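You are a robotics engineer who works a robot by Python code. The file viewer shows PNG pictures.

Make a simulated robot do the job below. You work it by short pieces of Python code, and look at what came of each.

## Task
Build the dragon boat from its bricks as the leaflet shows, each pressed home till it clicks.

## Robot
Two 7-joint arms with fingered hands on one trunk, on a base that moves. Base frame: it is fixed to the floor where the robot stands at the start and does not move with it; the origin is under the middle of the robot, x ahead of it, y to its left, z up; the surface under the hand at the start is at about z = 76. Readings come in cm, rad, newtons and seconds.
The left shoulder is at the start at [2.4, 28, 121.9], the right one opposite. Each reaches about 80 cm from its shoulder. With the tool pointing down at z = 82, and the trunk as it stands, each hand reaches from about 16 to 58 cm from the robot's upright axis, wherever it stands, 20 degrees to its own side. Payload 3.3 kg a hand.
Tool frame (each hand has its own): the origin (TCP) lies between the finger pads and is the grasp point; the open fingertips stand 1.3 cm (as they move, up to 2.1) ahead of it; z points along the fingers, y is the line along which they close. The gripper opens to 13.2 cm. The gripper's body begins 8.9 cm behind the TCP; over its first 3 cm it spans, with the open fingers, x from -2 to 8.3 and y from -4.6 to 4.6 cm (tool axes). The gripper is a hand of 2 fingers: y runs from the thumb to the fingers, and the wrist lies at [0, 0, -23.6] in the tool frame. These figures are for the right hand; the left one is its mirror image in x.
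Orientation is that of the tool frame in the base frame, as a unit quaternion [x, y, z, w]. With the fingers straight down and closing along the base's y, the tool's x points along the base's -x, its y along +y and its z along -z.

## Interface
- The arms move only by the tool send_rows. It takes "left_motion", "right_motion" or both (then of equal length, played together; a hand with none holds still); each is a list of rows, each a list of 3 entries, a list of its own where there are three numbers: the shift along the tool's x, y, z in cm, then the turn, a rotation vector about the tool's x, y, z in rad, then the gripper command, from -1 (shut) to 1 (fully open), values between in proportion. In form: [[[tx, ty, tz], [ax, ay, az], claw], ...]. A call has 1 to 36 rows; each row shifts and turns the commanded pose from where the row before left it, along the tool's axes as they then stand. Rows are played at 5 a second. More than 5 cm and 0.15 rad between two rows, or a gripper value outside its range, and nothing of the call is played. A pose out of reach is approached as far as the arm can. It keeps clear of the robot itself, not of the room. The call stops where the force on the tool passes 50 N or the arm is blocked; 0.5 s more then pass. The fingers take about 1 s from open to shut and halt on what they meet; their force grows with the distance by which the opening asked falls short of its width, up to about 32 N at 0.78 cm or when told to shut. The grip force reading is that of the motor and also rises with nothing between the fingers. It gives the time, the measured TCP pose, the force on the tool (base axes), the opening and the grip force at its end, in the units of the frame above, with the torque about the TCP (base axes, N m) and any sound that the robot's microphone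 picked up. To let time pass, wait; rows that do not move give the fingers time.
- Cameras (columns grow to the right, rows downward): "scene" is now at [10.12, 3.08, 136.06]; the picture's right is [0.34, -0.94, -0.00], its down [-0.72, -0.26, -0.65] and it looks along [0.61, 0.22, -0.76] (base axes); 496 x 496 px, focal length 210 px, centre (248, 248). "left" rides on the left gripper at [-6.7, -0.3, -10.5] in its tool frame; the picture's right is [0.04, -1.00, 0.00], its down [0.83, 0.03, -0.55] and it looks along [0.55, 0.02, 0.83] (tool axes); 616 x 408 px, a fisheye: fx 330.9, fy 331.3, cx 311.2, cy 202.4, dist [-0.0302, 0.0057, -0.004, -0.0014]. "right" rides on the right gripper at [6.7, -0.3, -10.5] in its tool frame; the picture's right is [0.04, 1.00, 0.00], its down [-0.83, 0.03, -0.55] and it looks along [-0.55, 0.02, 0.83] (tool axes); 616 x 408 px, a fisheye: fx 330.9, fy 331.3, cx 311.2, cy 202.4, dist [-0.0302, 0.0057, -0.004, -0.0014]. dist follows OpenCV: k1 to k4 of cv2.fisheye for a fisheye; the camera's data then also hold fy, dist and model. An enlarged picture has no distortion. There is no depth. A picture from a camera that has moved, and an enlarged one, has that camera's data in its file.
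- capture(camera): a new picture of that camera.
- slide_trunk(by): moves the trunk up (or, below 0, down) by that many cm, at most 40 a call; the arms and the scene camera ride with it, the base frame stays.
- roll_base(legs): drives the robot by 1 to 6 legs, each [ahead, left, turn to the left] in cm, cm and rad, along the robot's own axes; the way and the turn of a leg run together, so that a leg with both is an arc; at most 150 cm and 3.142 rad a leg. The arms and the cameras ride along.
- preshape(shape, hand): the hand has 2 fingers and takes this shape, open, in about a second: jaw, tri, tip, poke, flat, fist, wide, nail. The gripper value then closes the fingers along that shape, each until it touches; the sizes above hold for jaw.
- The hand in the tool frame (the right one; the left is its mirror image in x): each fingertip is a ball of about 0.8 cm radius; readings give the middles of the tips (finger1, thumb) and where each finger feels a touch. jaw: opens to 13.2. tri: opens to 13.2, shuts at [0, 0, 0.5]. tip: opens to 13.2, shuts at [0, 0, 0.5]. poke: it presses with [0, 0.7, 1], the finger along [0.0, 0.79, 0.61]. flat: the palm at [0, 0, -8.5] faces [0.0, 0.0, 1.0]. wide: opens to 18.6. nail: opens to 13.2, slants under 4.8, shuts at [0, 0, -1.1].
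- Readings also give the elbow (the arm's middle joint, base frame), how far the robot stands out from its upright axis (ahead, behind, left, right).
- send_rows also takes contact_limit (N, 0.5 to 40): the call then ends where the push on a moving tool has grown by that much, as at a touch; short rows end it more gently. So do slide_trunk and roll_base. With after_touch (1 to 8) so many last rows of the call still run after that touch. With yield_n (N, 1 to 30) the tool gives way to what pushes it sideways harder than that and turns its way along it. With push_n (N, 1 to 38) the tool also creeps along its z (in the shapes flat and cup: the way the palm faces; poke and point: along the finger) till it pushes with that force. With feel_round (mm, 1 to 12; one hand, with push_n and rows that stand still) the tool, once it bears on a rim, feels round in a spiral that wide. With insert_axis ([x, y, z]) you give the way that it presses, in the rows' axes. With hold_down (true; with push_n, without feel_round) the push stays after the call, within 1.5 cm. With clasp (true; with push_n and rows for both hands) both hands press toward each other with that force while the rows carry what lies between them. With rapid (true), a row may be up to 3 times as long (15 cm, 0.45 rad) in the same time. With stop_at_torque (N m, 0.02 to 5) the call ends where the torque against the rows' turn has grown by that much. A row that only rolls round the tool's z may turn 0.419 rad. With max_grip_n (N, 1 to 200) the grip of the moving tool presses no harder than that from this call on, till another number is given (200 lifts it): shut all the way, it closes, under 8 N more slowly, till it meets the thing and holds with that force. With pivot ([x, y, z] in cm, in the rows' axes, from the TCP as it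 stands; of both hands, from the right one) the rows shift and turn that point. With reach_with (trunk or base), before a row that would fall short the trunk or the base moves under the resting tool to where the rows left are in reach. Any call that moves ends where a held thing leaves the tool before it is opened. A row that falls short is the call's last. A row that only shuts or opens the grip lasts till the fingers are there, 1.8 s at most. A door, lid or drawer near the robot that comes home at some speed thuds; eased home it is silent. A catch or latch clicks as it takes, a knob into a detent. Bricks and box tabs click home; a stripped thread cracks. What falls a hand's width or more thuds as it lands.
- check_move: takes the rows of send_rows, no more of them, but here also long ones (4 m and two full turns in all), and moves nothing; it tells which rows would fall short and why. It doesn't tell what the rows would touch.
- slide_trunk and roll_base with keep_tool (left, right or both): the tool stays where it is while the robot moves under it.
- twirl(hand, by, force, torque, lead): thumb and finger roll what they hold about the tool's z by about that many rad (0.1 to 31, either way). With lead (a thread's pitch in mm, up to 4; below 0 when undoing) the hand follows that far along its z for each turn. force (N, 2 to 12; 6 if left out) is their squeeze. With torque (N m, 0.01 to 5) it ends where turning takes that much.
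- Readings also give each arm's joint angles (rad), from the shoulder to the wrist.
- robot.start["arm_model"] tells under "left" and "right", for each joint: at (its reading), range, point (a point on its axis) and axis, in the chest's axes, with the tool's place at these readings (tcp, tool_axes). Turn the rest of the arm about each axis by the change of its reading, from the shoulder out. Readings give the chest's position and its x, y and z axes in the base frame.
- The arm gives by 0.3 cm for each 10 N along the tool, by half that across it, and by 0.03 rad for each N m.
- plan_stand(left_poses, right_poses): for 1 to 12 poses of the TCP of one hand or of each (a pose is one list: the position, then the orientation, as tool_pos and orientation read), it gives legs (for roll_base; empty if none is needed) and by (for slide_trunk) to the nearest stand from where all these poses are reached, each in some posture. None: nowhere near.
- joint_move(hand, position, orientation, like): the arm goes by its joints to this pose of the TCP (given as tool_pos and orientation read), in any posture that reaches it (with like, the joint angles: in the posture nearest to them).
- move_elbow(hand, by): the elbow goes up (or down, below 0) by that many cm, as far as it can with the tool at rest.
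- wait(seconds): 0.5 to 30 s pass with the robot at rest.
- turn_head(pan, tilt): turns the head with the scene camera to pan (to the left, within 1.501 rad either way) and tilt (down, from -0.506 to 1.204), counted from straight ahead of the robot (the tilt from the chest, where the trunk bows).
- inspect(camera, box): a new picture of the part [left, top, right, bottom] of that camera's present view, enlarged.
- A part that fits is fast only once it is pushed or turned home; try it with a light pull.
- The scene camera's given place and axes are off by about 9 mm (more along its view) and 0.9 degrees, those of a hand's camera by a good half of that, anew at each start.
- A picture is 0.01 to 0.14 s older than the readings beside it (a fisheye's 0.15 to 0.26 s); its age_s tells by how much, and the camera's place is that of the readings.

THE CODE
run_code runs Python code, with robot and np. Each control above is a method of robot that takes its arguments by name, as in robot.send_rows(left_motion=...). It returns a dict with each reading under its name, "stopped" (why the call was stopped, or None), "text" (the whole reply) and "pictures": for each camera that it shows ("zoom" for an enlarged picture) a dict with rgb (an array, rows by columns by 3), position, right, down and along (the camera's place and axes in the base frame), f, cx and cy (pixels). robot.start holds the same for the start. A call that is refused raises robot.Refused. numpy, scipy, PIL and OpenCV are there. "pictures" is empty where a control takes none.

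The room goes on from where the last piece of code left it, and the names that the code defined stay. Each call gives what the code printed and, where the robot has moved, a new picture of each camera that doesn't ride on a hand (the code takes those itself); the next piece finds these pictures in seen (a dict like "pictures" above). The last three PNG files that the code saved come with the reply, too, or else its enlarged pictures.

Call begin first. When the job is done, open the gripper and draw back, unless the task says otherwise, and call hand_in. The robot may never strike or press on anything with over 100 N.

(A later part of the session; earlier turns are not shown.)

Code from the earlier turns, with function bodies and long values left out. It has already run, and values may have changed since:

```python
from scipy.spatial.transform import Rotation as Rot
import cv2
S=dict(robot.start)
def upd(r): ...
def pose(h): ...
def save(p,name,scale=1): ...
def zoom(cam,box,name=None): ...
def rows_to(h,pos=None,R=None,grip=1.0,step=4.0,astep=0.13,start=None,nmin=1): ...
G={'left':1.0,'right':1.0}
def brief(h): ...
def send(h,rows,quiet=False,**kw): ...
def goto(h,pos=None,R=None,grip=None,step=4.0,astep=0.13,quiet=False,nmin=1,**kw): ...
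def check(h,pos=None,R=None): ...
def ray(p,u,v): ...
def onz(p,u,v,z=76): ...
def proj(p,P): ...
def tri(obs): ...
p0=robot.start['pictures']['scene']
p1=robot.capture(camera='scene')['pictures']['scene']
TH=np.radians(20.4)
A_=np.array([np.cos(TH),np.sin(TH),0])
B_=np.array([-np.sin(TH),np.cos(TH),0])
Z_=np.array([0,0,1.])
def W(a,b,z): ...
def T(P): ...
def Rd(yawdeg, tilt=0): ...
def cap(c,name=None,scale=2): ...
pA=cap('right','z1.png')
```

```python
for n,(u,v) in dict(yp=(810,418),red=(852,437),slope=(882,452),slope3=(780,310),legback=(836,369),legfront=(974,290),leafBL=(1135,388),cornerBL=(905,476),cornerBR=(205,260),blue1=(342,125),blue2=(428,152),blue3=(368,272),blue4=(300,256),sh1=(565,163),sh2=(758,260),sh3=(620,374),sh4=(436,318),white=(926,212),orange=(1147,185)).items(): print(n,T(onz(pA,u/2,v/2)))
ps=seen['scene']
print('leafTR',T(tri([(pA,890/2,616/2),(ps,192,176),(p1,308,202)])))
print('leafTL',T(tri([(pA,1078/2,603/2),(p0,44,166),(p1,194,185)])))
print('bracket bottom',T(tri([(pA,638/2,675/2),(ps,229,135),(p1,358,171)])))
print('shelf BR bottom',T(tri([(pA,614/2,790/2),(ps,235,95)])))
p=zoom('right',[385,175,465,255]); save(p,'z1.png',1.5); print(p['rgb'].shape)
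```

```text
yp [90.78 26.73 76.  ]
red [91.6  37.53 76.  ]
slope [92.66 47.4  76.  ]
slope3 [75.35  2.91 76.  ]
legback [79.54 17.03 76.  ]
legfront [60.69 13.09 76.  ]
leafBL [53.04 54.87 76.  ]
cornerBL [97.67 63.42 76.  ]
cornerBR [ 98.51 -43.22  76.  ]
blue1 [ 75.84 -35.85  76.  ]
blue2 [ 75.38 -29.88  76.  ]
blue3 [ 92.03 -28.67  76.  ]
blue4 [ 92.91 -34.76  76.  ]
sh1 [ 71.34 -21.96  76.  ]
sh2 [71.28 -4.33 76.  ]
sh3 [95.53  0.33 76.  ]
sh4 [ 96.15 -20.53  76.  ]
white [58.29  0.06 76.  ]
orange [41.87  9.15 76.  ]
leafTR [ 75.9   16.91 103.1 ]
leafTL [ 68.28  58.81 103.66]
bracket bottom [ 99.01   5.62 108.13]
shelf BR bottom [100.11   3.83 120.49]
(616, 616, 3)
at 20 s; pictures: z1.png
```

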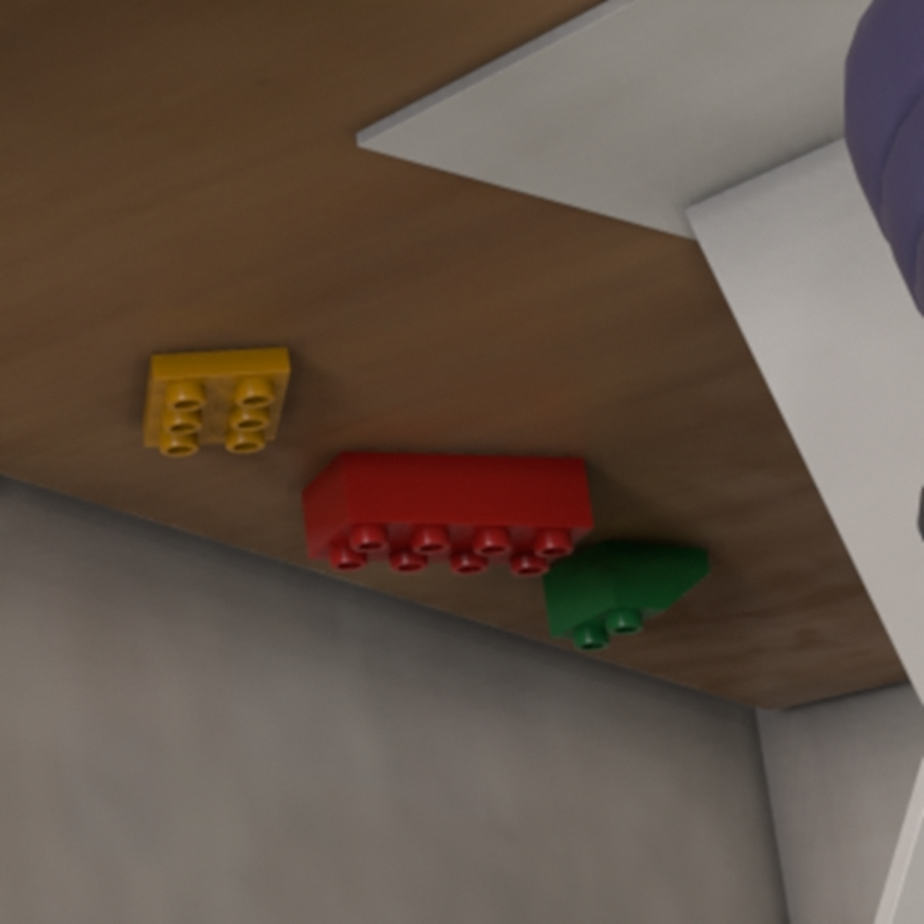

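```python
goto('right',[36,-22,102],Rd(0,0))
def P7(pos,R): return [float(x) for x in list(pos)+list(R.as_quat())]
for h in ['left','right']:
  for yaw,tilt in [(20,0),(20,30),(60,45),(100,50)]:
    try:
        r=robot.plan_stand(**{h+'_poses':[P7(W(92,45,77.5),Rd(yaw,tilt))]})
        print(h,yaw,tilt,r['text'])
    except Exception as e: print(e)
pL1=cap('left','z1.png')
goto('left',[40,0,96],Rd(0,-15))
pL2=cap('left','z2.png')
print(S['stands out'])
```

```text
right pos [35.7, -21.66, 101.87] q [0.003, 1.0, 0.001, 0.006] F [0.8, -0.4, -0.5] T [-0.02, 0.03, 0.0] w 13.18 gf 0.0 stop None
left 20 0 legs: None
by: None
left 20 30 legs: None
by: None
left 60 45 legs: [[7.5, 0.0, 0.0], [0.0, 0.0, -0.524]]
by: -20.0
left 100 50 legs: None
by: None
right 20 0 legs: [[22.5, 120.0, 0.0], [0.0, 0.0, 0.262]]
by: -10.0
right 20 30 legs: [[22.5, 120.0, 0.0]]
by: -10.0
right 60 45 legs: [[22.5, 120.0, 0.0], [0.0, 0.0, 0.262]]
by: -20.0
right 100 50 legs: [[120.0, 82.5, 0.0], [0.0, 0.0, -0.262]]
by: -20.0
left pos [37.82, 3.18, 96.63] q [0.001, 0.994, -0.001, -0.113] F [-0.7, 0.6, 0.1] T [0.03, 0.01, 0.03] w 13.18 gf 0.2 stop None
[49.7, 28.0, 34.3, 46.2]
at 24 s; pictures: scene, z1.png, z2.png
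```

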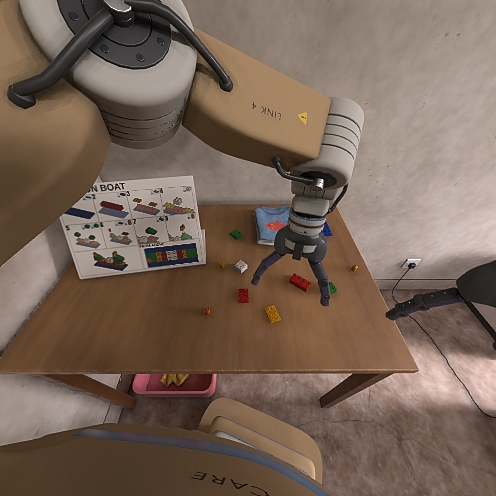

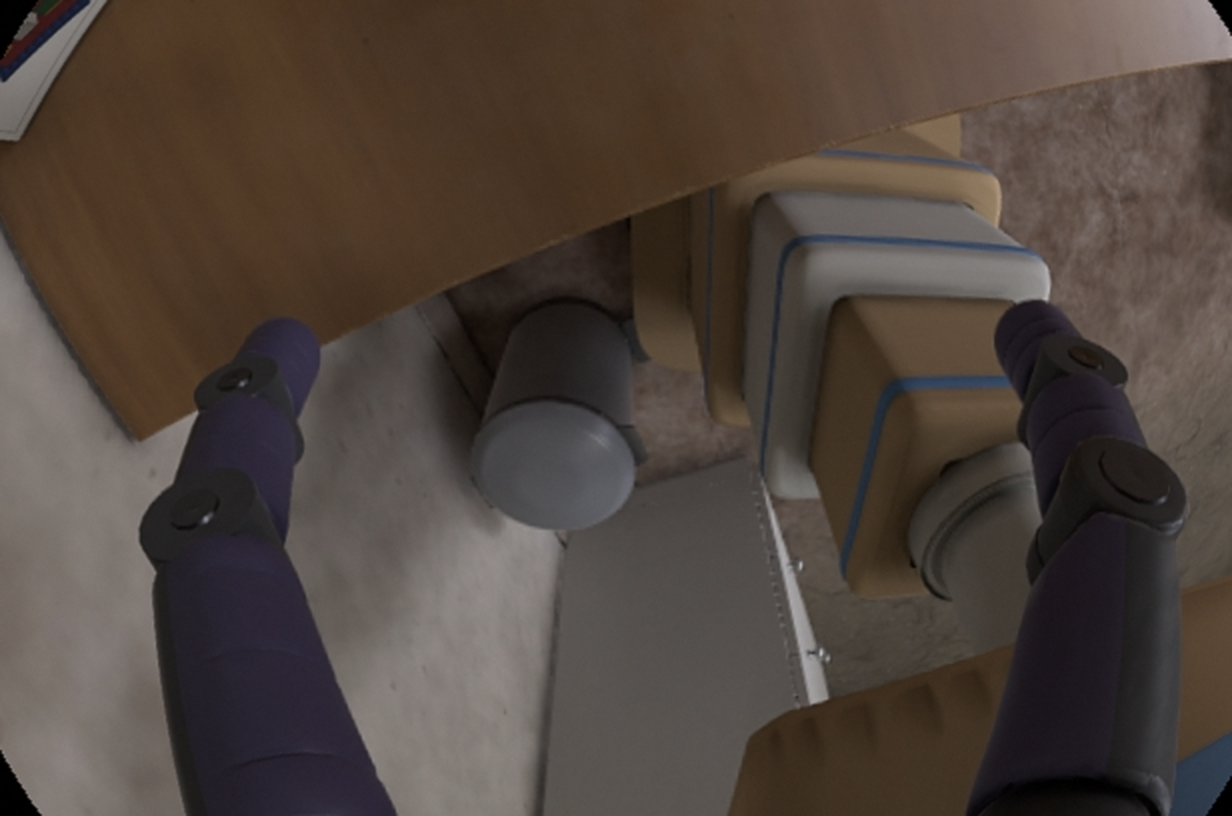

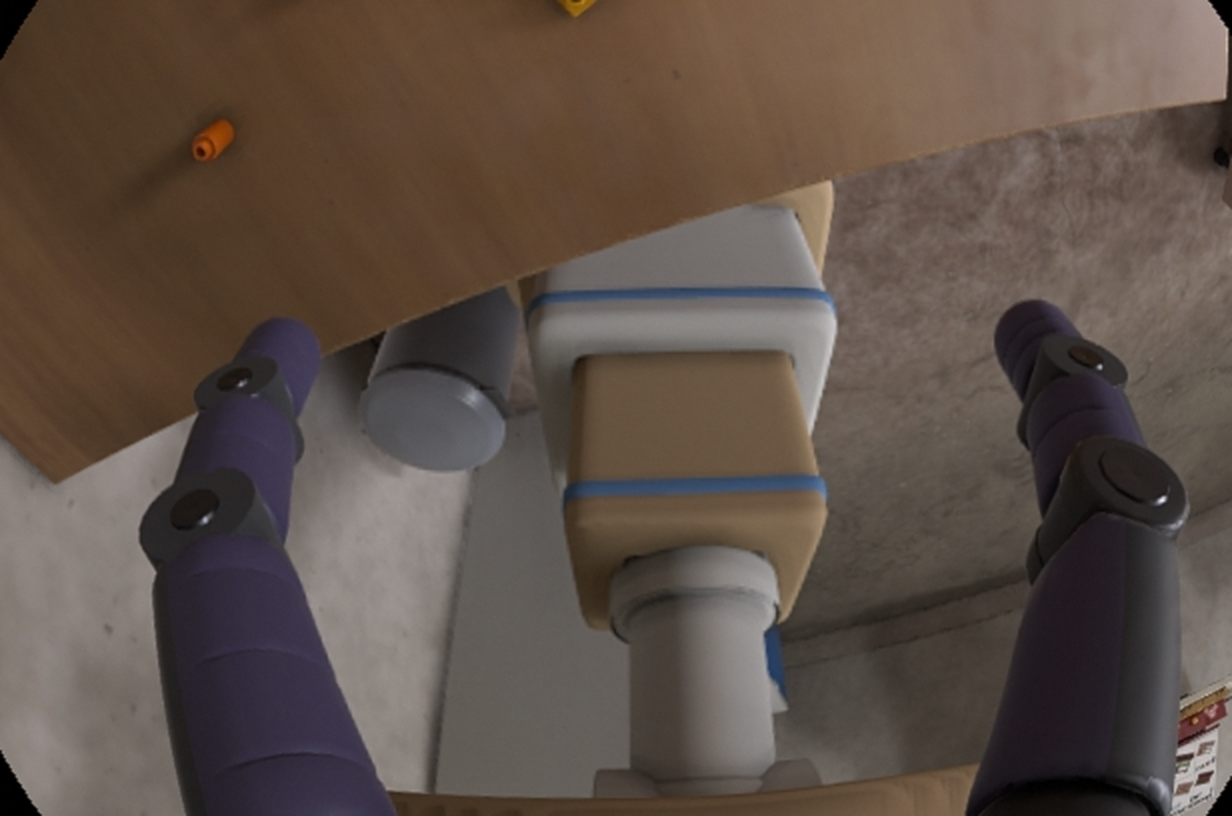

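```python
print('top seg blue FL',tri([(pL1,893/2,385/2),(pL2,570/2,493/2)]))
print('mid seg blue FL',tri([(pL1,795/2,243/2),(pL2,535/2,302/2)]))
print('top seg back-left',tri([(pL1,850/2,592/2),(pL2,588/2,625/2)]))
print('bin top',tri([(pL1,553/2,463/2),(pL2,433/2,418/2)]), T(tri([(pL1,553/2,463/2),(pL2,433/2,418/2)])))
print('table corner',T(tri([(pL1,140/2,440/2),(pL2,58/2,482/2)])))
print('cupboard floor',T(onz(pL1,750/2,458/2,0)),T(onz(pL1,640/2,485/2,0)))
print('base corner',onz(pL1,635/2,350/2,20),onz(pL1,632/2,220/2,20))
ps=seen['scene']
for n,(u,v) in dict(tubFL=(133,392),tubFR=(215,395),legL=(135,406),legR=(322,405)).items(): print(n,T(onz(ps,u,v,0)),T(onz(ps,u,v,12)))
for n,(u,v) in dict(b1=(210,400),b2=(320,445)).items(): print(n,onz(ps,u,v,20),onz(ps,u,v,30))
AM=robot.start['arm_model']
def fk(h,q):
    m=AM[h]; pts=[np.array(p,float) for p in m['point']]; axs=[np.array(a,float) for a in m['axis']]
    Rm=np.eye(3); t=np.zeros(3); P=[];AX=[]
    for i in range(7):
        p=Rm@pts[i]+t; ax=Rm@axs[i]; P.append(p);AX.append(ax)
        Ri=Rot.from_rotvec(ax/np.linalg.norm(ax)*(q[i]-m['at'][i])).as_matrix()
        Rm=Ri@Rm; t=Ri@(t-p)+p
    return np.array(P),np.array(AX),Rm@np.array(m['tcp'])+t,Rm@np.array(m['tool_axes']).T
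def fkw(h,q=None):
    q=S[h+'_joint angles'] if q is None else q
    P,AX,tcp,Rt=fk(h,q); C=np.array(S['chest axes']).T; c=np.array(S['chest position'])
    return P@C.T+c,AX@C.T,C@tcp+c,C@Rt
for h in ['left','right']:
    P,AX,tcp,Rt=fkw(h); print(h,S[h+'_joint angles'],tcp,S[h+'_tool_pos'],S[h+'_elbow']);print(P)
    P,AX,tcp,Rt=fk(h,np.zeros(7));print(P,AX,tcp,Rt)
```

```text
top seg blue FL [10.23  7.67 79.23]
mid seg blue FL [13.87 10.82 62.9 ]
top seg back-left [-7.49  7.85 81.11]
bin top [-32.18  37.2   32.52] [-17.2   46.08  32.52]
table corner [27.62 64.17 73.9 ]
cupboard floor [-55.33  19.63   0.  ] [-52.97  44.82   0.  ]
base corner [-19.78  23.78  20.  ] [ 2.   23.57 20.  ]
tubFL [34.34 61.96  0.  ] [32.28 56.44 12.  ]
tubFR [32.78 17.13  0.  ] [30.86 15.55 12.  ]
legL [28.18 58.6   0.  ] [26.67 53.38 12.  ]
legR [ 28.17 -39.53   0.  ] [ 26.66 -36.14  12.  ]
b1 [20.19 25.19 20.  ] [19.37 23.29 30.  ]
b2 [ 22.19 -23.55  20.  ] [ 21.19 -21.28  30.  ]
left [2.058, -0.253, -2.269, 1.215, -0.923, 0.918, -1.604] [37.59  3.1  96.77] [37.82, 3.18, 96.63] [27.73, 18.62, 133.1]
[[  2.5   21.19 121.9 ]
 [  2.5   27.79 121.91]
 [ 10.06  25.6  125.72]
 [ 28.01  18.39 132.72]
 [ 38.35   2.97 125.26]
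 [ 42.86   3.15 119.81]
 [ 41.63   3.14 114.45]]
[[  1.59  21.3    0.11]
 [  1.59  27.9    0.11]
 [  1.62  27.92  -8.62]
 [  4.52  27.94 -28.99]
 [  1.74  27.97 -48.8 ]
 [  1.77  27.98 -55.88]
 [  1.79  27.97 -61.39]] [[ 0. -1. -0.]
 [ 1.  0.  0.]
 [-0. -0.  1.]
 [-0. -1. -0.]
 [ 1.  0.  0.]
 [ 0. -1. -0.]
 [-0. -0.  1.]] [  1.84  27.99 -79.52] [[-0.  1.  0.]
 [ 1.  0.  0.]
 [ 0.  0. -1.]]
right [2.222, 0.487, -2.007, 2.014, -1.223, 0.436, 1.487] [ 35.33 -21.73 101.91] [35.66, -21.64, 101.86] [25.05, -39.46, 136.81]
[[  2.5  -21.64 121.83]
 [  2.5  -28.25 121.81]
 [  8.73 -32.34 126.36]
 [ 24.95 -39.64 136.72]
 [ 32.02 -21.55 131.93]
 [ 35.07 -21.8  125.54]
 [ 35.13 -21.78 120.04]]
[[  1.59 -21.53   0.07]
 [  1.59 -28.14   0.07]
 [  1.62 -28.13  -8.67]
 [  4.52 -28.11 -29.04]
 [  1.75 -28.09 -48.85]
 [  1.78 -28.08 -55.93]
 [  1.79 -28.08 -61.43]] [[ 0. -1. -0.]
 [-1. -0. -0.]
 [ 0.  0. -1.]
 [ 0. -1. -0.]
 [-1. -0. -0.]
 [-0. -1. -0.]
 [ 0.  0. -1.]] [  1.86 -28.07 -79.57] [[-0.  1.  0.]
 [ 1.  0.  0.]
 [ 0.  0. -1.]]
at 24 s; pictures: none, as the robot has not moved
```

```python
pz=p
def tz(p,pts,z,s=1.0): return np.array([T(onz(p,u/s,v/s,z)) for u,v in pts])
print(tz(pz,[(185,402),(254,399),(182,425),(248,422),(179,448),(245,444)],77.1,1.5))
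print(tz(pz,[(370,543),(431,545),(493,547),(554,548),(348,562),(407,564),(468,565),(528,567)],78.35,1.5))
print(tz(pz,[(591,641),(625,626)],78.35,1.5), tz(pz,[(610,543),(707,550),(543,572)],76,1.5))
print(tz(pz,[(153,355),(288,349)],76,1.5),tz(pz,[(343,453),(585,460),(304,492)],76,1.5))
print('foot',tz(pz,[(358,135),(610,0),(690,240)],76.2,1.5))
print('wall',tz(pz,[(0,478),(400,592),(765,710),(920,683)],76,1.5))
```

```text
[[89.83 24.4  77.1 ]
 [88.64 25.48 77.1 ]
 [90.92 25.65 77.1 ]
 [89.75 26.69 77.1 ]
 [92.04 26.94 77.1 ]
 [90.8  27.93 77.1 ]]
[[91.38 33.62 78.35]
 [90.47 34.92 78.35]
 [89.54 36.25 78.35]
 [88.58 37.48 78.35]
 [92.74 34.55 78.35]
 [91.84 35.85 78.35]
 [90.86 37.1  78.35]
 [89.95 38.41 78.35]]
[[92.8  45.76 78.35]
 [91.35 45.13 78.35]] [[91.3  44.85 76.  ]
 [89.92 47.42 76.  ]
 [94.06 45.85 76.  ]]
[[90.08 23.65 76.  ]
 [87.76 25.76 76.  ]] [[91.47 32.99 76.  ]
 [87.78 38.13 76.  ]
 [94.07 34.84 76.  ]]
foot [[79.08 16.48 76.2 ]
 [72.5  15.05 76.2 ]
 [77.82 26.51 76.2 ]]
wall [[98.57 27.82 76.  ]
 [97.88 44.48 76.  ]
 [98.04 64.4  76.  ]
 [93.12 64.92 76.  ]]
at 24 s; pictures: none, as the robot has not moved
```

```python
def spheres(P,AX,tcp,Rt,h):
    s=[]
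    sg=1 if h=='right' else -1
    for t in np.linspace(0,1,6): s.append((P[1]*(1-t)+P[3]*t,5.8))
    for d in (-2.5,2.5): s.append((P[3]+d*AX[3],5.5))
    for t in np.linspace(0.2,0.8,4): s.append((P[3]*(1-t)+P[4]*t,4.6))
    for d in (-2.3,2.3): s.append((P[4]+d*AX[4],4.6))
    for d in (-1,1): s.append((P[5]+d*AX[5],4.2))
    for z in (-18,-15): s.append((tcp+Rt@np.array([0,0,z]),3.9))
    for y in (-1.3,1.3): s.append((tcp+Rt@np.array([0,y,-11]),3.4))
    s.append((tcp+Rt@np.array([sg*6.9,0,-11.3]),2.6))
    return s
def overlay(p,sc=2):
    im=cv2.resize(p['rgb'],None,fx=sc,fy=sc,interpolation=cv2.INTER_CUBIC).copy()
    for h in ['left','right']:
        for c,r in spheres(*fkw(h),h):
            d=c-p['position'];D=np.linalg.norm(d)
            if d@p['along']<r+2: continue
            e1=np.cross(d,[0,0,1.]);e1/=np.linalg.norm(e1);e2=np.cross(d/D,e1)
            rr=r*np.sqrt(1-(r/D)**2); cc=c-d/D*r*r/D
            pts=proj(p,[cc+rr*(np.cos(t)*e1+np.sin(t)*e2) for t in np.linspace(0,6.283,40)])*sc
            cv2.polylines(im,[pts.astype(np.int32)],True,(0,255,0),1)
    return im
upd(robot.turn_head(pan=0.2,tilt=0.45))
save(overlay(cap('scene')),'z1.png')
upd(robot.turn_head(pan=-0.9,tilt=0.45))
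save(overlay(cap('scene')),'z2.png')
```

```text
at 27 s; pictures: scene, z1.png, z2.png
```

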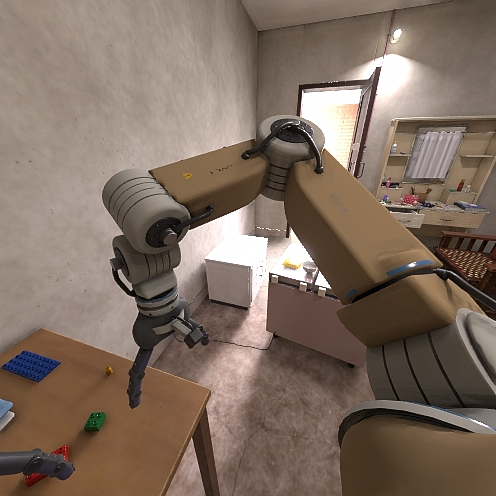

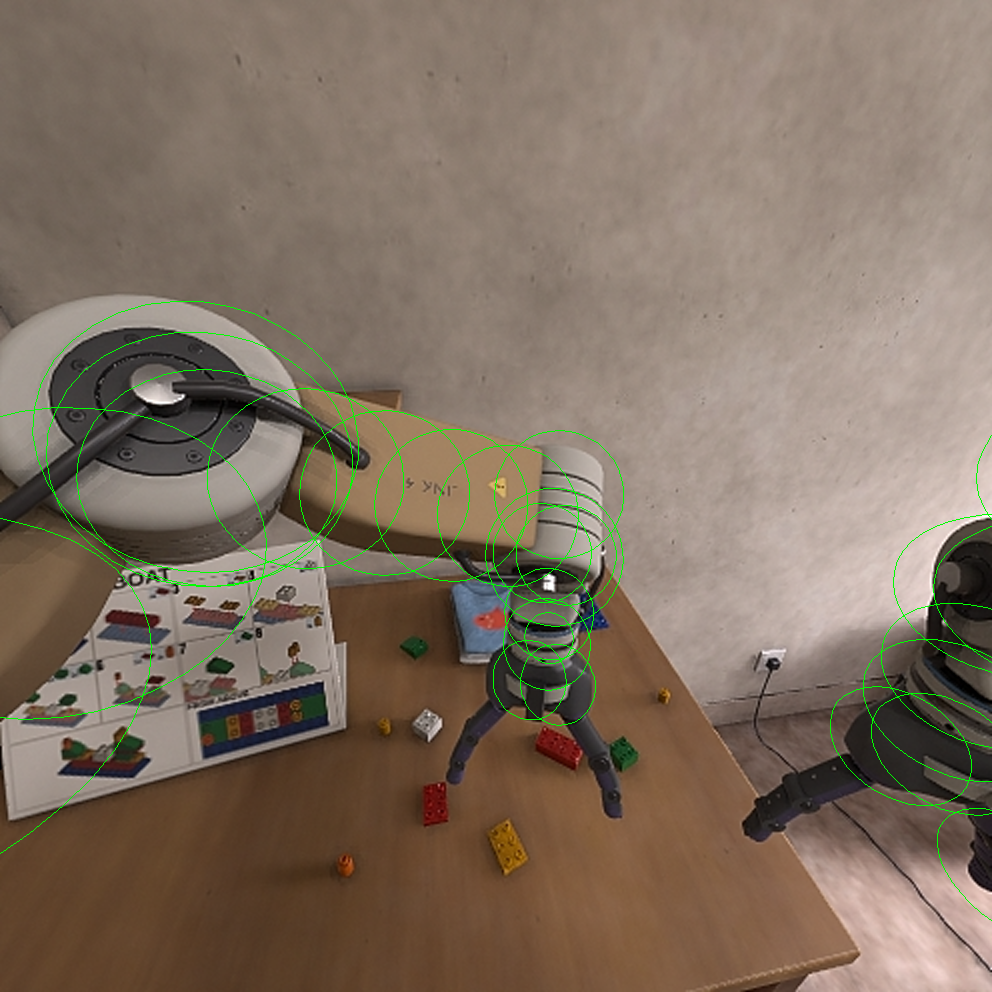

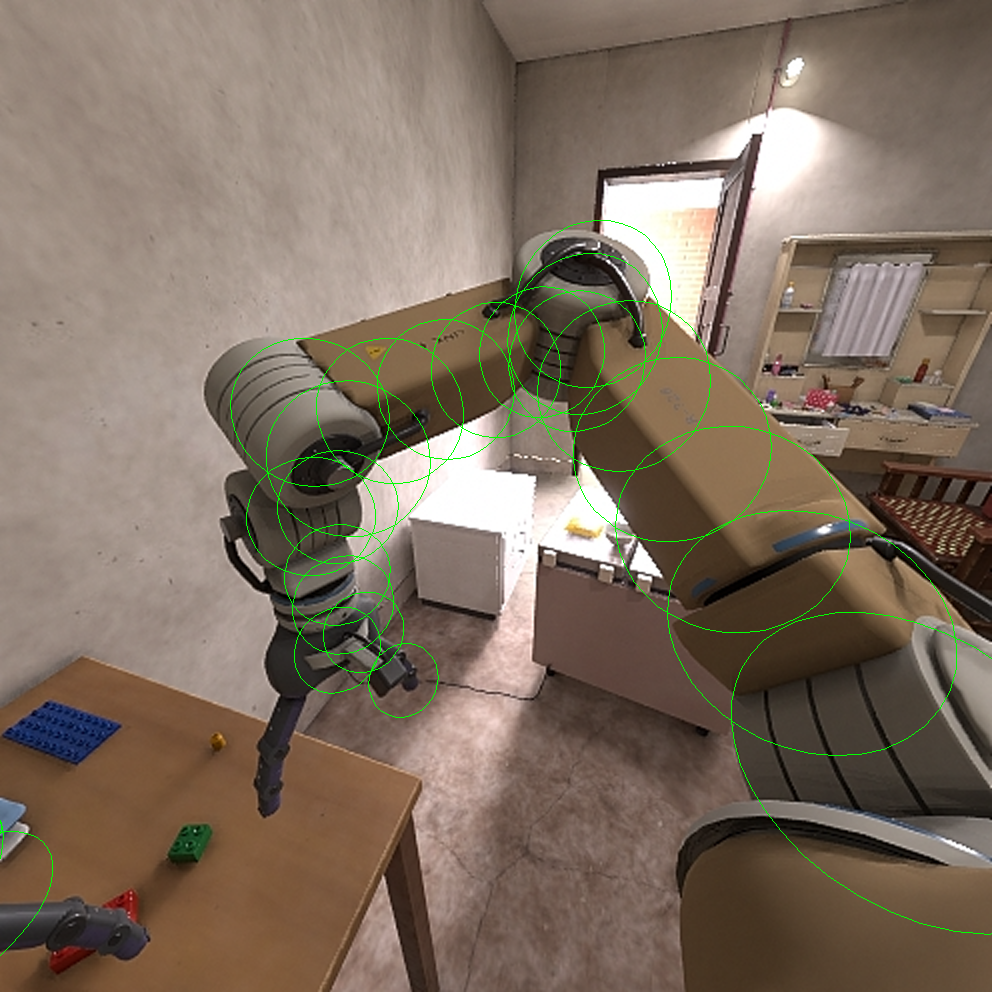

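```python
from scipy.optimize import minimize
import time
def rod(ax,th):
    x,y,z=ax;c=np.cos(th);s=np.sin(th);C=1-c
    return np.array([[c+x*x*C,x*y*C-z*s,x*z*C+y*s],[y*x*C+z*s,c+y*y*C,y*z*C-x*s],[z*x*C-y*s,z*y*C+x*s,c+z*z*C]])
AMn={h:dict(p=np.array(AM[h]['point'],float),a=np.array([np.array(a)/np.linalg.norm(a) for a in AM[h]['axis']]),at=np.array(AM[h]['at']),tcp=np.array(AM[h]['tcp']),R=np.array(AM[h]['tool_axes']).T,rng=np.array(AM[h]['range'])) for h in AM}
def fk(h,q):
    m=AMn[h];Rm=np.eye(3); t=np.zeros(3); P=np.zeros((7,3));AX=np.zeros((7,3))
    for i in range(7):
        p=Rm@m['p'][i]+t; ax=Rm@m['a'][i]; P[i]=p;AX[i]=ax
        Ri=rod(ax,q[i]-m['at'][i]); Rm=Ri@Rm; t=Ri@(t-p)+p
    return P,AX,Rm@m['tcp']+t,Rm@m['R']
C0=np.array(robot.start['chest axes']).T
def fkT(h,q,st):
    a,b,hd,dz=st; Rz=rod((0,0,1),hd); C=Rz@C0; c=Rz@np.array([0.85,0.3,0])+np.array([a,b,121.86+dz])
    P,AX,tcp,Rt=fk(h,q); return P@C.T+c,AX@C.T,C@tcp+c,C@Rt
def sdbox(X,c,Rb,hs):
    d=np.abs((X-c)@Rb)-hs
    return np.linalg.norm(np.maximum(d,0),axis=1)+np.minimum(d.max(1),0)
LBR=np.array([60.7,13.1,76]);LBL=np.array([53,55,76.]);LTR=np.array([75.9,16.9,103.3])
def mkobs():
    e1=LBL-LBR;w=np.linalg.norm(e1);e1/=w;e2=LTR-LBR;e2-=e1*(e2@e1);hh=np.linalg.norm(e2);e2/=hh;e3=np.cross(e1,e2)
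    back=np.cross(e1,[0,0,1.])
    O={'leaf':(LBR+e1*w/2+e2*hh/2,np.stack([e1,e2,e3],1),np.array([w/2,hh/2,0.6])),
       'stand':(LBR+e1*w/2+back*12+np.array([0,0,9]),np.stack([e1,back,[0,0,1]],1),np.array([w/2-6,5.5,9])),
       'foot':(LBR+e1*w/2+back*9.5,np.stack([e1,back,[0,0,1]],1),np.array([w/2,9.5,0.5])),
       'shelf':(np.array([91,34,131.]),np.eye(3),np.array([11.5,31,11.5])),
       'brk':(np.array([97.5,5.6,114]),np.eye(3),np.array([2.5,1.2,6])),
       'brk2':(np.array([97.5,58,114]),np.eye(3),np.array([2.5,1.2,6])),
       'wall':(np.array([149.3,0,100]),np.eye(3),np.array([50,300,200])),
       'lwall':(np.array([0,115,100]),np.eye(3),np.array([300,50,200])),
       'table':(np.array([62.5,10,73.5]),np.eye(3),np.array([36.7,54.5,2.5])),
       'shirt':(np.array([83.5,-11,78]),np.eye(3),np.array([12.5,11,2]))}
    return O
OBS=mkobs()
def clear(h,P,AX,tcp,Rt,det=False):
    s=spheres(P,AX,tcp,Rt,h); X=np.array([c for c,r in s]);r=np.array([r for c,r in s])
    D=np.array([sdbox(X,*o)-r for o in OBS.values()])
    if det: return {k:(round(float(d.min()),1),int(d.argmin())) for k,d in zip(OBS,D) if d.min()<10}
    return D.min(0)
def baseclear(st):
    a,b,hd,dz=st; Rz=rod((0,0,1),hd); c=np.array([a,b,0])
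    pts=np.array([[31,15,0],[31,25,0],[31,35,0],[31,45,0],[31,55,0],[41,15,0],[27,57,0],[27,-37,0],[31,-37,0],[-17,46,0]],float)
    d=sdbox(pts,c,Rz,np.array([24,21,50]))-4; d[-1]-=14
    return np.r_[d,25.9-a-13,65-b-36]
def solve(h,tgt,cyaw,seed,st_fix=None,skew=0.15):
    rg=np.random.default_rng(seed); rng=AMn[h]['rng']
    q0=rg.uniform(rng[:,0]*0.5+0.1,rng[:,1]*0.5); q0[3]=rg.uniform(0.2,1)
    st0=np.array([5,rg.uniform(-10,25),(-1 if h=='left' else 1)*rg.uniform(0.6,1.5),rg.uniform(-15,5)]) if st_fix is None else np.array(st_fix,float)
    x0=np.r_[q0,st0[0]/30,st0[1]/30,st0[2],st0[3]/30,0]
    cd=np.array([np.cos(np.radians(cyaw)),np.sin(np.radians(cyaw)),0]);cn=np.array([-cd[1],cd[0],0])
    un=lambda x:(x[:7],np.array([x[7]*30,x[8]*30,x[9],x[10]*30]))
    def eq(x):
        P,AX,tcp,Rt=fkT(h,*un(x)); return np.r_[(tcp-tgt)/30,Rt[2,1]]
    def ine(x):
        q,st=un(x);F=fkT(h,q,st); Rt=F[3]
        return np.r_[(clear(h,*F)-x[11]*30)/30,(baseclear(st)-2)/30,skew-Rt[:,1]@cn,skew+Rt[:,1]@cn,-Rt[2,2]-0.45]
    bnds=[(l+0.1,u-0.1) for l,u in rng]+([(-1,1),(-3,2),(-3.2,3.2),(-17/30,20/30)] if st_fix is None else [(v,v) for v in x0[7:11]])+[(-1,0.25)]
    r=minimize(lambda x:-x[11],x0,method='SLSQP',bounds=bnds,constraints=[{'type':'eq','fun':eq},{'type':'ineq','fun':ine}],options=dict(maxiter=80,ftol=1e-4))
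    ok=np.abs(eq(r.x)).max()<0.01 and ine(r.x).min()>-0.01
    return ok,r.x[11]*30,*un(r.x)
t0=time.time()
for h in ['left','right']:
  for seed in range(6):
    ok,c,q,st=solve(h,np.array([91.8,46.2,77.5]),23,seed,skew=0.4)
    if ok:
        F=fkT(h,q,st); print(h,round(c,1),'st',st,'q',q,'z',F[3][:,2],'x',F[3][:,0],'elb',F[0][3],clear(h,*F,det=True))
print(time.time()-t0)
```

```text
14.385140895843506
at 27 s; pictures: none, as the robot has not moved
```

```python
from scipy.optimize import least_squares
def solve2(h,tgt,cyaw,seed,st_fix=None,skew=0.15,want=4,zmax=-0.45,x0=None,hz=1):
    rg=np.random.default_rng(seed); rng=AMn[h]['rng']
    q0=rg.uniform(rng[:,0]*0.7,rng[:,1]*0.7); q0[3]=rg.uniform(0.2,1); q0[0]=rg.uniform(0,2);q0[1]=rg.uniform(0,1.5)
    st0=np.array([5,rg.uniform(-10,25),(-1 if h=='left' else 1)*rg.uniform(0.6,1.5),rg.uniform(-15,5)]) if st_fix is None else np.array(st_fix,float)
    if x0 is None: x0=np.r_[q0,st0[0]/30,st0[1]/30,st0[2],st0[3]/30]
    cd=np.array([np.cos(np.radians(cyaw)),np.sin(np.radians(cyaw)),0]);cn=np.array([-cd[1],cd[0],0])
    un=lambda x:(x[:7],np.array([x[7]*30,x[8]*30,x[9],x[10]*30]) if st_fix is None else st0)
    def res(x):
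        q,st=un(x);F=fkT(h,q,st); Rt=F[3]
        return np.r_[(F[2]-tgt)*3,Rt[2,1]*60*hz,np.minimum(clear(h,*F)-want,0),np.minimum(baseclear(st)-2,0)*3*(st_fix is None),60*max(abs(Rt[:,1]@cn)-skew,0),60*max(Rt[2,2]-zmax,0)]
    lo=np.r_[rng[:,0]+0.1,-1,-3,-3.2,-17/30];hi=np.r_[rng[:,1]-0.1,1,2,3.2,20/30]
    if st_fix is not None: x0=x0[:7];lo=lo[:7];hi=hi[:7]
    r=least_squares(res,np.clip(x0,lo+1e-3,hi-1e-3),bounds=(lo,hi),max_nfev=60)
    return r.cost,*un(r.x)
def show(h,c,q,st):
    F=fkT(h,q,st); print(h,round(c,1),'st',st,'q',q,'\n   tcp',F[2],'z',F[3][:,2],'x',F[3][:,0],'elb',F[0][3],clear(h,*F,det=True),'base',baseclear(st).min().round(1))
t0=time.time()
SOL={}
for h in ['left','right']:
  out=sorted([solve2(h,np.array([91.8,46.2,77.5]),23,seed,skew=0.4) for seed in range(12)],key=lambda o:o[0])
  SOL[h]=out
  for o in out[:4]: show(h,*o)
print(time.time()-t0)
```

```text
left 104.8 st [ 11.42  -2.71  -1.   -16.83] q [ 1.5   1.21  2.39  0.42  0.14  0.88 -0.01] 
   tcp [90.41 45.57 78.16] z [ 0.09  0.69 -0.71] x [-0.02 -0.72 -0.7 ] elb [ 64.47  18.47 102.23] {'leaf': (-3.7, 9), 'stand': (0.7, 11), 'wall': (5.2, 18), 'table': (6.5, 19)} base 1.0
left 110.6 st [ 11.48  -2.5   -1.03 -14.3 ] q [ 0.41  1.3   0.45  0.14 -0.06 -1.15 -0.13] 
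   tcp [90.34 45.54 78.24] z [ 0.1   0.64 -0.77] x [0.02 0.77 0.64] elb [ 63.78  20.33 102.54] {'leaf': (-3.4, 10), 'stand': (0.4, 11), 'wall': (5.3, 19), 'table': (3.9, 20)} base 0.7
left 172.8 st [  6.63   9.03  -1.09 -17.  ] q [-0.28  1.4   2.46  0.13  0.19 -1.28 -0.03] 
   tcp [90.13 44.82 78.08] z [ 0.47 -0.26 -0.85] x [-0.63  0.58 -0.52] elb [ 57.05  36.06 102.53] {'leaf': (-3.7, 11), 'stand': (-0.8, 12), 'wall': (7.5, 20), 'lwall': (9.4, 14), 'table': (7.9, 18)} base -0.6
left 172.8 st [  6.61   9.03  -1.09 -17.  ] q [-0.25  1.4   2.42  0.13  0.19 -1.28 -0.02] 
   tcp [90.13 44.81 78.08] z [ 0.47 -0.25 -0.85] x [-0.63  0.58 -0.52] elb [ 57.03  36.08 102.54] {'leaf': (-3.7, 11), 'stand': (-0.8, 12), 'wall': (7.5, 20), 'lwall': (9.4, 14), 'table': (7.9, 18)} base -0.6
right 132.2 st [ 11.27  -3.96   1.94 -15.93] q [-0.5   1.46 -0.3   0.25 -0.05  0.92  0.15] 
   tcp [90.09 45.5  78.25] z [ 0.11  0.67 -0.73] x [-0.02 -0.74 -0.68] elb [ 63.12  19.16 101.2 ] {'leaf': (-3.6, 10), 'stand': (0.0, 11), 'wall': (5.8, 18), 'table': (3.3, 20)} base 0.2
right 145.5 st [  6.93   6.63   1.81 -16.95] q [ 0.54  1.6  -1.45  0.36 -0.17  0.96  0.07] 
   tcp [89.61 45.61 78.39] z [ 0.14  0.55 -0.82] x [-0.02 -0.83 -0.56] elb [ 61.44  23.76 103.33] {'leaf': (-5.0, 10), 'stand': (1.4, 12), 'wall': (6.5, 18), 'table': (5.2, 20)} base 0.4
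right 146.5 st [ 12.4   -8.39   1.93 -17.  ] q [-0.87  1.23  0.6   0.6  -0.09  0.68  2.9 ] 
   tcp [89.82 43.76 78.39] z [ 0.13  0.9  -0.42] x [0.01 0.42 0.91] elb [65.55  8.76 97.84] {'leaf': (-2.1, 9), 'stand': (-0.7, 12), 'foot': (9.1, 18), 'wall': (6.2, 19), 'table': (3.5, 18)} base 0.5
right 165.1 st [  7.06   8.84   1.97 -17.  ] q [ 0.59  1.37  0.38  0.13 -0.2  -1.27  0.03] 
   tcp [90.2  44.93 78.1 ] z [ 0.48 -0.28 -0.83] x [-0.62  0.57 -0.54] elb [ 56.52  37.29 102.41] {'leaf': (-3.7, 11), 'stand': (-0.9, 13), 'foot': (7.9, 20), 'lwall': (8.8, 14), 'table': (5.2, 20)} base -0.5
9.572874784469604
at 27 s; pictures: none, as the robot has not moved
```

```python
t0=time.time()
for nm,tgt,cy in [('yellow',[90.3,26.2,77.0],138.6),('yellow-long',[90.3,26.2,77.0],48.6),('red long',[90.7,36,77.5],125.8),('red short',[90.7,36,77.5],35.8)]:
  print('==',nm)
  for h in ['left','right']:
    out=sorted([solve2(h,np.array(tgt),cy,seed,skew=0.2) for seed in range(10)],key=lambda o:o[0])
    SOL[nm,h]=out
    for o in out[:1]: show(h,*o)
print(time.time()-t0)
```

```text
== yellow
left 0.0 st [ 8.32 -1.9  -1.23  1.94] q [ 0.44  1.   -1.65  0.23 -0.74 -0.19 -1.33] 
   tcp [90.3 26.2 77. ] z [ 0.48  0.65 -0.58] x [-0.35 -0.47 -0.81] elb [ 59.75   5.98 107.16] {'leaf': (4.0, 15), 'stand': (4.1, 19), 'foot': (5.2, 19), 'wall': (9.5, 20), 'table': (4.0, 18)} base 2.0
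right 0.0 st [ 10.9   -9.11   1.06 -14.2 ] q [ 1.02  0.45  0.06  0.44 -0.38 -0.49  1.74] 
   tcp [90.3 26.2 77. ] z [ 0.49  0.65 -0.58] x [0.35 0.47 0.81] elb [59.01 -6.25 95.99] {'leaf': (4.0, 14), 'stand': (4.1, 18), 'foot': (5.1, 18), 'wall': (9.5, 20), 'table': (4.0, 18), 'shirt': (5.8, 13)} base 2.0
== yellow-long
left 20.4 st [11.15 -3.27 -1.01 -6.34] q [ 0.31  1.46 -0.71  0.44 -0.98  0.45  2.72] 
   tcp [89.89 25.99 77.92] z [ 0.27 -0.13 -0.95] x [-0.83  0.47 -0.3 ] elb [ 62.51  21.99 111.3 ] {'leaf': (0.4, 10), 'stand': (5.0, 15), 'shelf': (7.3, 12), 'wall': (4.2, 20), 'table': (9.0, 18)} base 1.5
right 28.6 st [11.15 -3.76  2.06 -8.05] q [-0.28  1.48 -2.46  0.37  1.01  0.45  0.43] 
   tcp [89.79 25.95 78.08] z [ 0.29 -0.14 -0.95] x [ 0.82 -0.47  0.32] elb [ 61.54  22.2  110.23] {'leaf': (0.1, 10), 'stand': (4.6, 15), 'shelf': (7.4, 13), 'wall': (4.6, 20), 'table': (9.0, 19)} base 1.4
== red long
left 22.0 st [11.13 -3.04 -0.99 -6.25] q [ 0.34  1.43 -0.62  0.37 -0.98  0.04  0.52] 
   tcp [90.39 35.79 78.5 ] z [ 0.32  0.21 -0.92] x [0.76 0.52 0.38] elb [ 62.08  22.83 110.82] {'leaf': (0.2, 10), 'stand': (3.4, 20), 'foot': (8.2, 20), 'shelf': (7.5, 11), 'wall': (8.3, 19), 'table': (7.7, 20)} base 1.5
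right 34.7 st [ 6.17  6.92  1.85 -9.39] q [ 2.38  1.73 -2.39  0.26 -1.04  0.02 -0.05] 
   tcp [90.33 35.82 78.69] z [ 0.36  0.18 -0.92] x [-0.81 -0.42 -0.4 ] elb [ 60.28  24.65 109.15] {'leaf': (-0.2, 11), 'stand': (2.8, 20), 'foot': (7.9, 20), 'shelf': (8.1, 13), 'wall': (8.9, 18), 'table': (7.7, 20)} base 1.1
== red short
left 66.3 st [ 11.32  -1.5   -0.96 -11.39] q [-0.58  1.65 -0.45  0.51 -0.45  0.93 -0.12] 
   tcp [89.59 35.27 78.75] z [ 0.26 -0.14 -0.96] x [ 0.71 -0.65  0.29] elb [ 61.16  27.29 110.08] {'leaf': (-1.0, 10), 'stand': (5.6, 13), 'shelf': (7.9, 12), 'wall': (8.3, 18), 'table': (9.0, 20)} base 0.6
right 77.6 st [  6.84   7.66   1.89 -12.12] q [ 1.81  1.39  2.18  0.45  0.63  0.85 -2.9 ] 
   tcp [89.55 35.41 78.81] z [ 0.32 -0.2  -0.93] x [-0.68  0.63 -0.37] elb [ 59.08  30.92 108.87] {'leaf': (-1.6, 11), 'stand': (5.3, 20), 'foot': (9.4, 20), 'shelf': (8.3, 13), 'wall': (9.0, 19), 'table': (8.1, 20)} base 0.2
38.408074140548706
at 27 s; pictures: none, as the robot has not moved
```

```python
upd(robot.turn_head(pan=0.2,tilt=0.9))
r=goto('right',[30,-34,100],Rd(0,0))
def goto(h,pos=None,R=None,grip=None,step=4.0,astep=0.13,quiet=False,nmin=1,**kw):
    if grip is not None: G[h]=grip
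    r=send(h,rows_to(h,pos,R,G[h],step,astep,nmin=nmin),quiet=quiet,**kw)
    if pos is not None and np.linalg.norm(pose(h)[0]-np.array(pos))>0.7: print('SHORT',[l for l in r['text'].split('\n') if not l.startswith(('left_','right_','chest','head','trunk','robot x','stands','time_s'))])
    return r
print(check('left',[45,12,88],Rd(0,0)))
goto('left',[45,12,88],Rd(0,0))
pl=cap('left','z1.png')
def zat(cam,P,half=40,name=None,scale=1,base=None):
    b=cap(cam) if base is None else base
    u,v=proj(b,P)[0]; H,Wd=b['rgb'].shape[:2]
    u=np.clip(u,half,Wd-half);v=np.clip(v,half,H-half)
    p=zoom(cam,[u-half,v-half,u+half,v+half])
    if name: save(p,name,scale)
    return p
p=zat('left',[41.84,6.71,77],60,'z2.png',1.5)
print({k:v for k,v in p.items() if k!='rgb'})
```

```text
right pos [30.17, -34.0, 99.95] q [-0.003, 1.0, 0.001, -0.002] F [-0.1, 0.2, -0.9] T [-0.02, -0.04, 0.0] w 13.18 gf 0.1 stop None
every row is in reach
left fingertips at the last pose, as now bent (base frame): [[45.2, 19.6, 87.5], [45.2, 4.7, 87.5]]
left pos [45.01, 12.18, 88.01] q [-0.001, 1.0, 0.003, -0.001] F [1.2, 1.0, 0.3] T [0.01, 0.02, -0.01] w 13.18 gf 0.0 stop None
{'position': array([51.5 , 11.79, 98.63]), 'right': array([-0.04, -1.  , -0.01]), 'down': array([-0.83,  0.03,  0.56]), 'along': array([-0.56,  0.03, -0.83]), 'f': 1489.0, 'cx': -76.0, 'cy': 598.2, 'age_s': 0.233}
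at 32 s; pictures: scene, z1.png, z2.png
```

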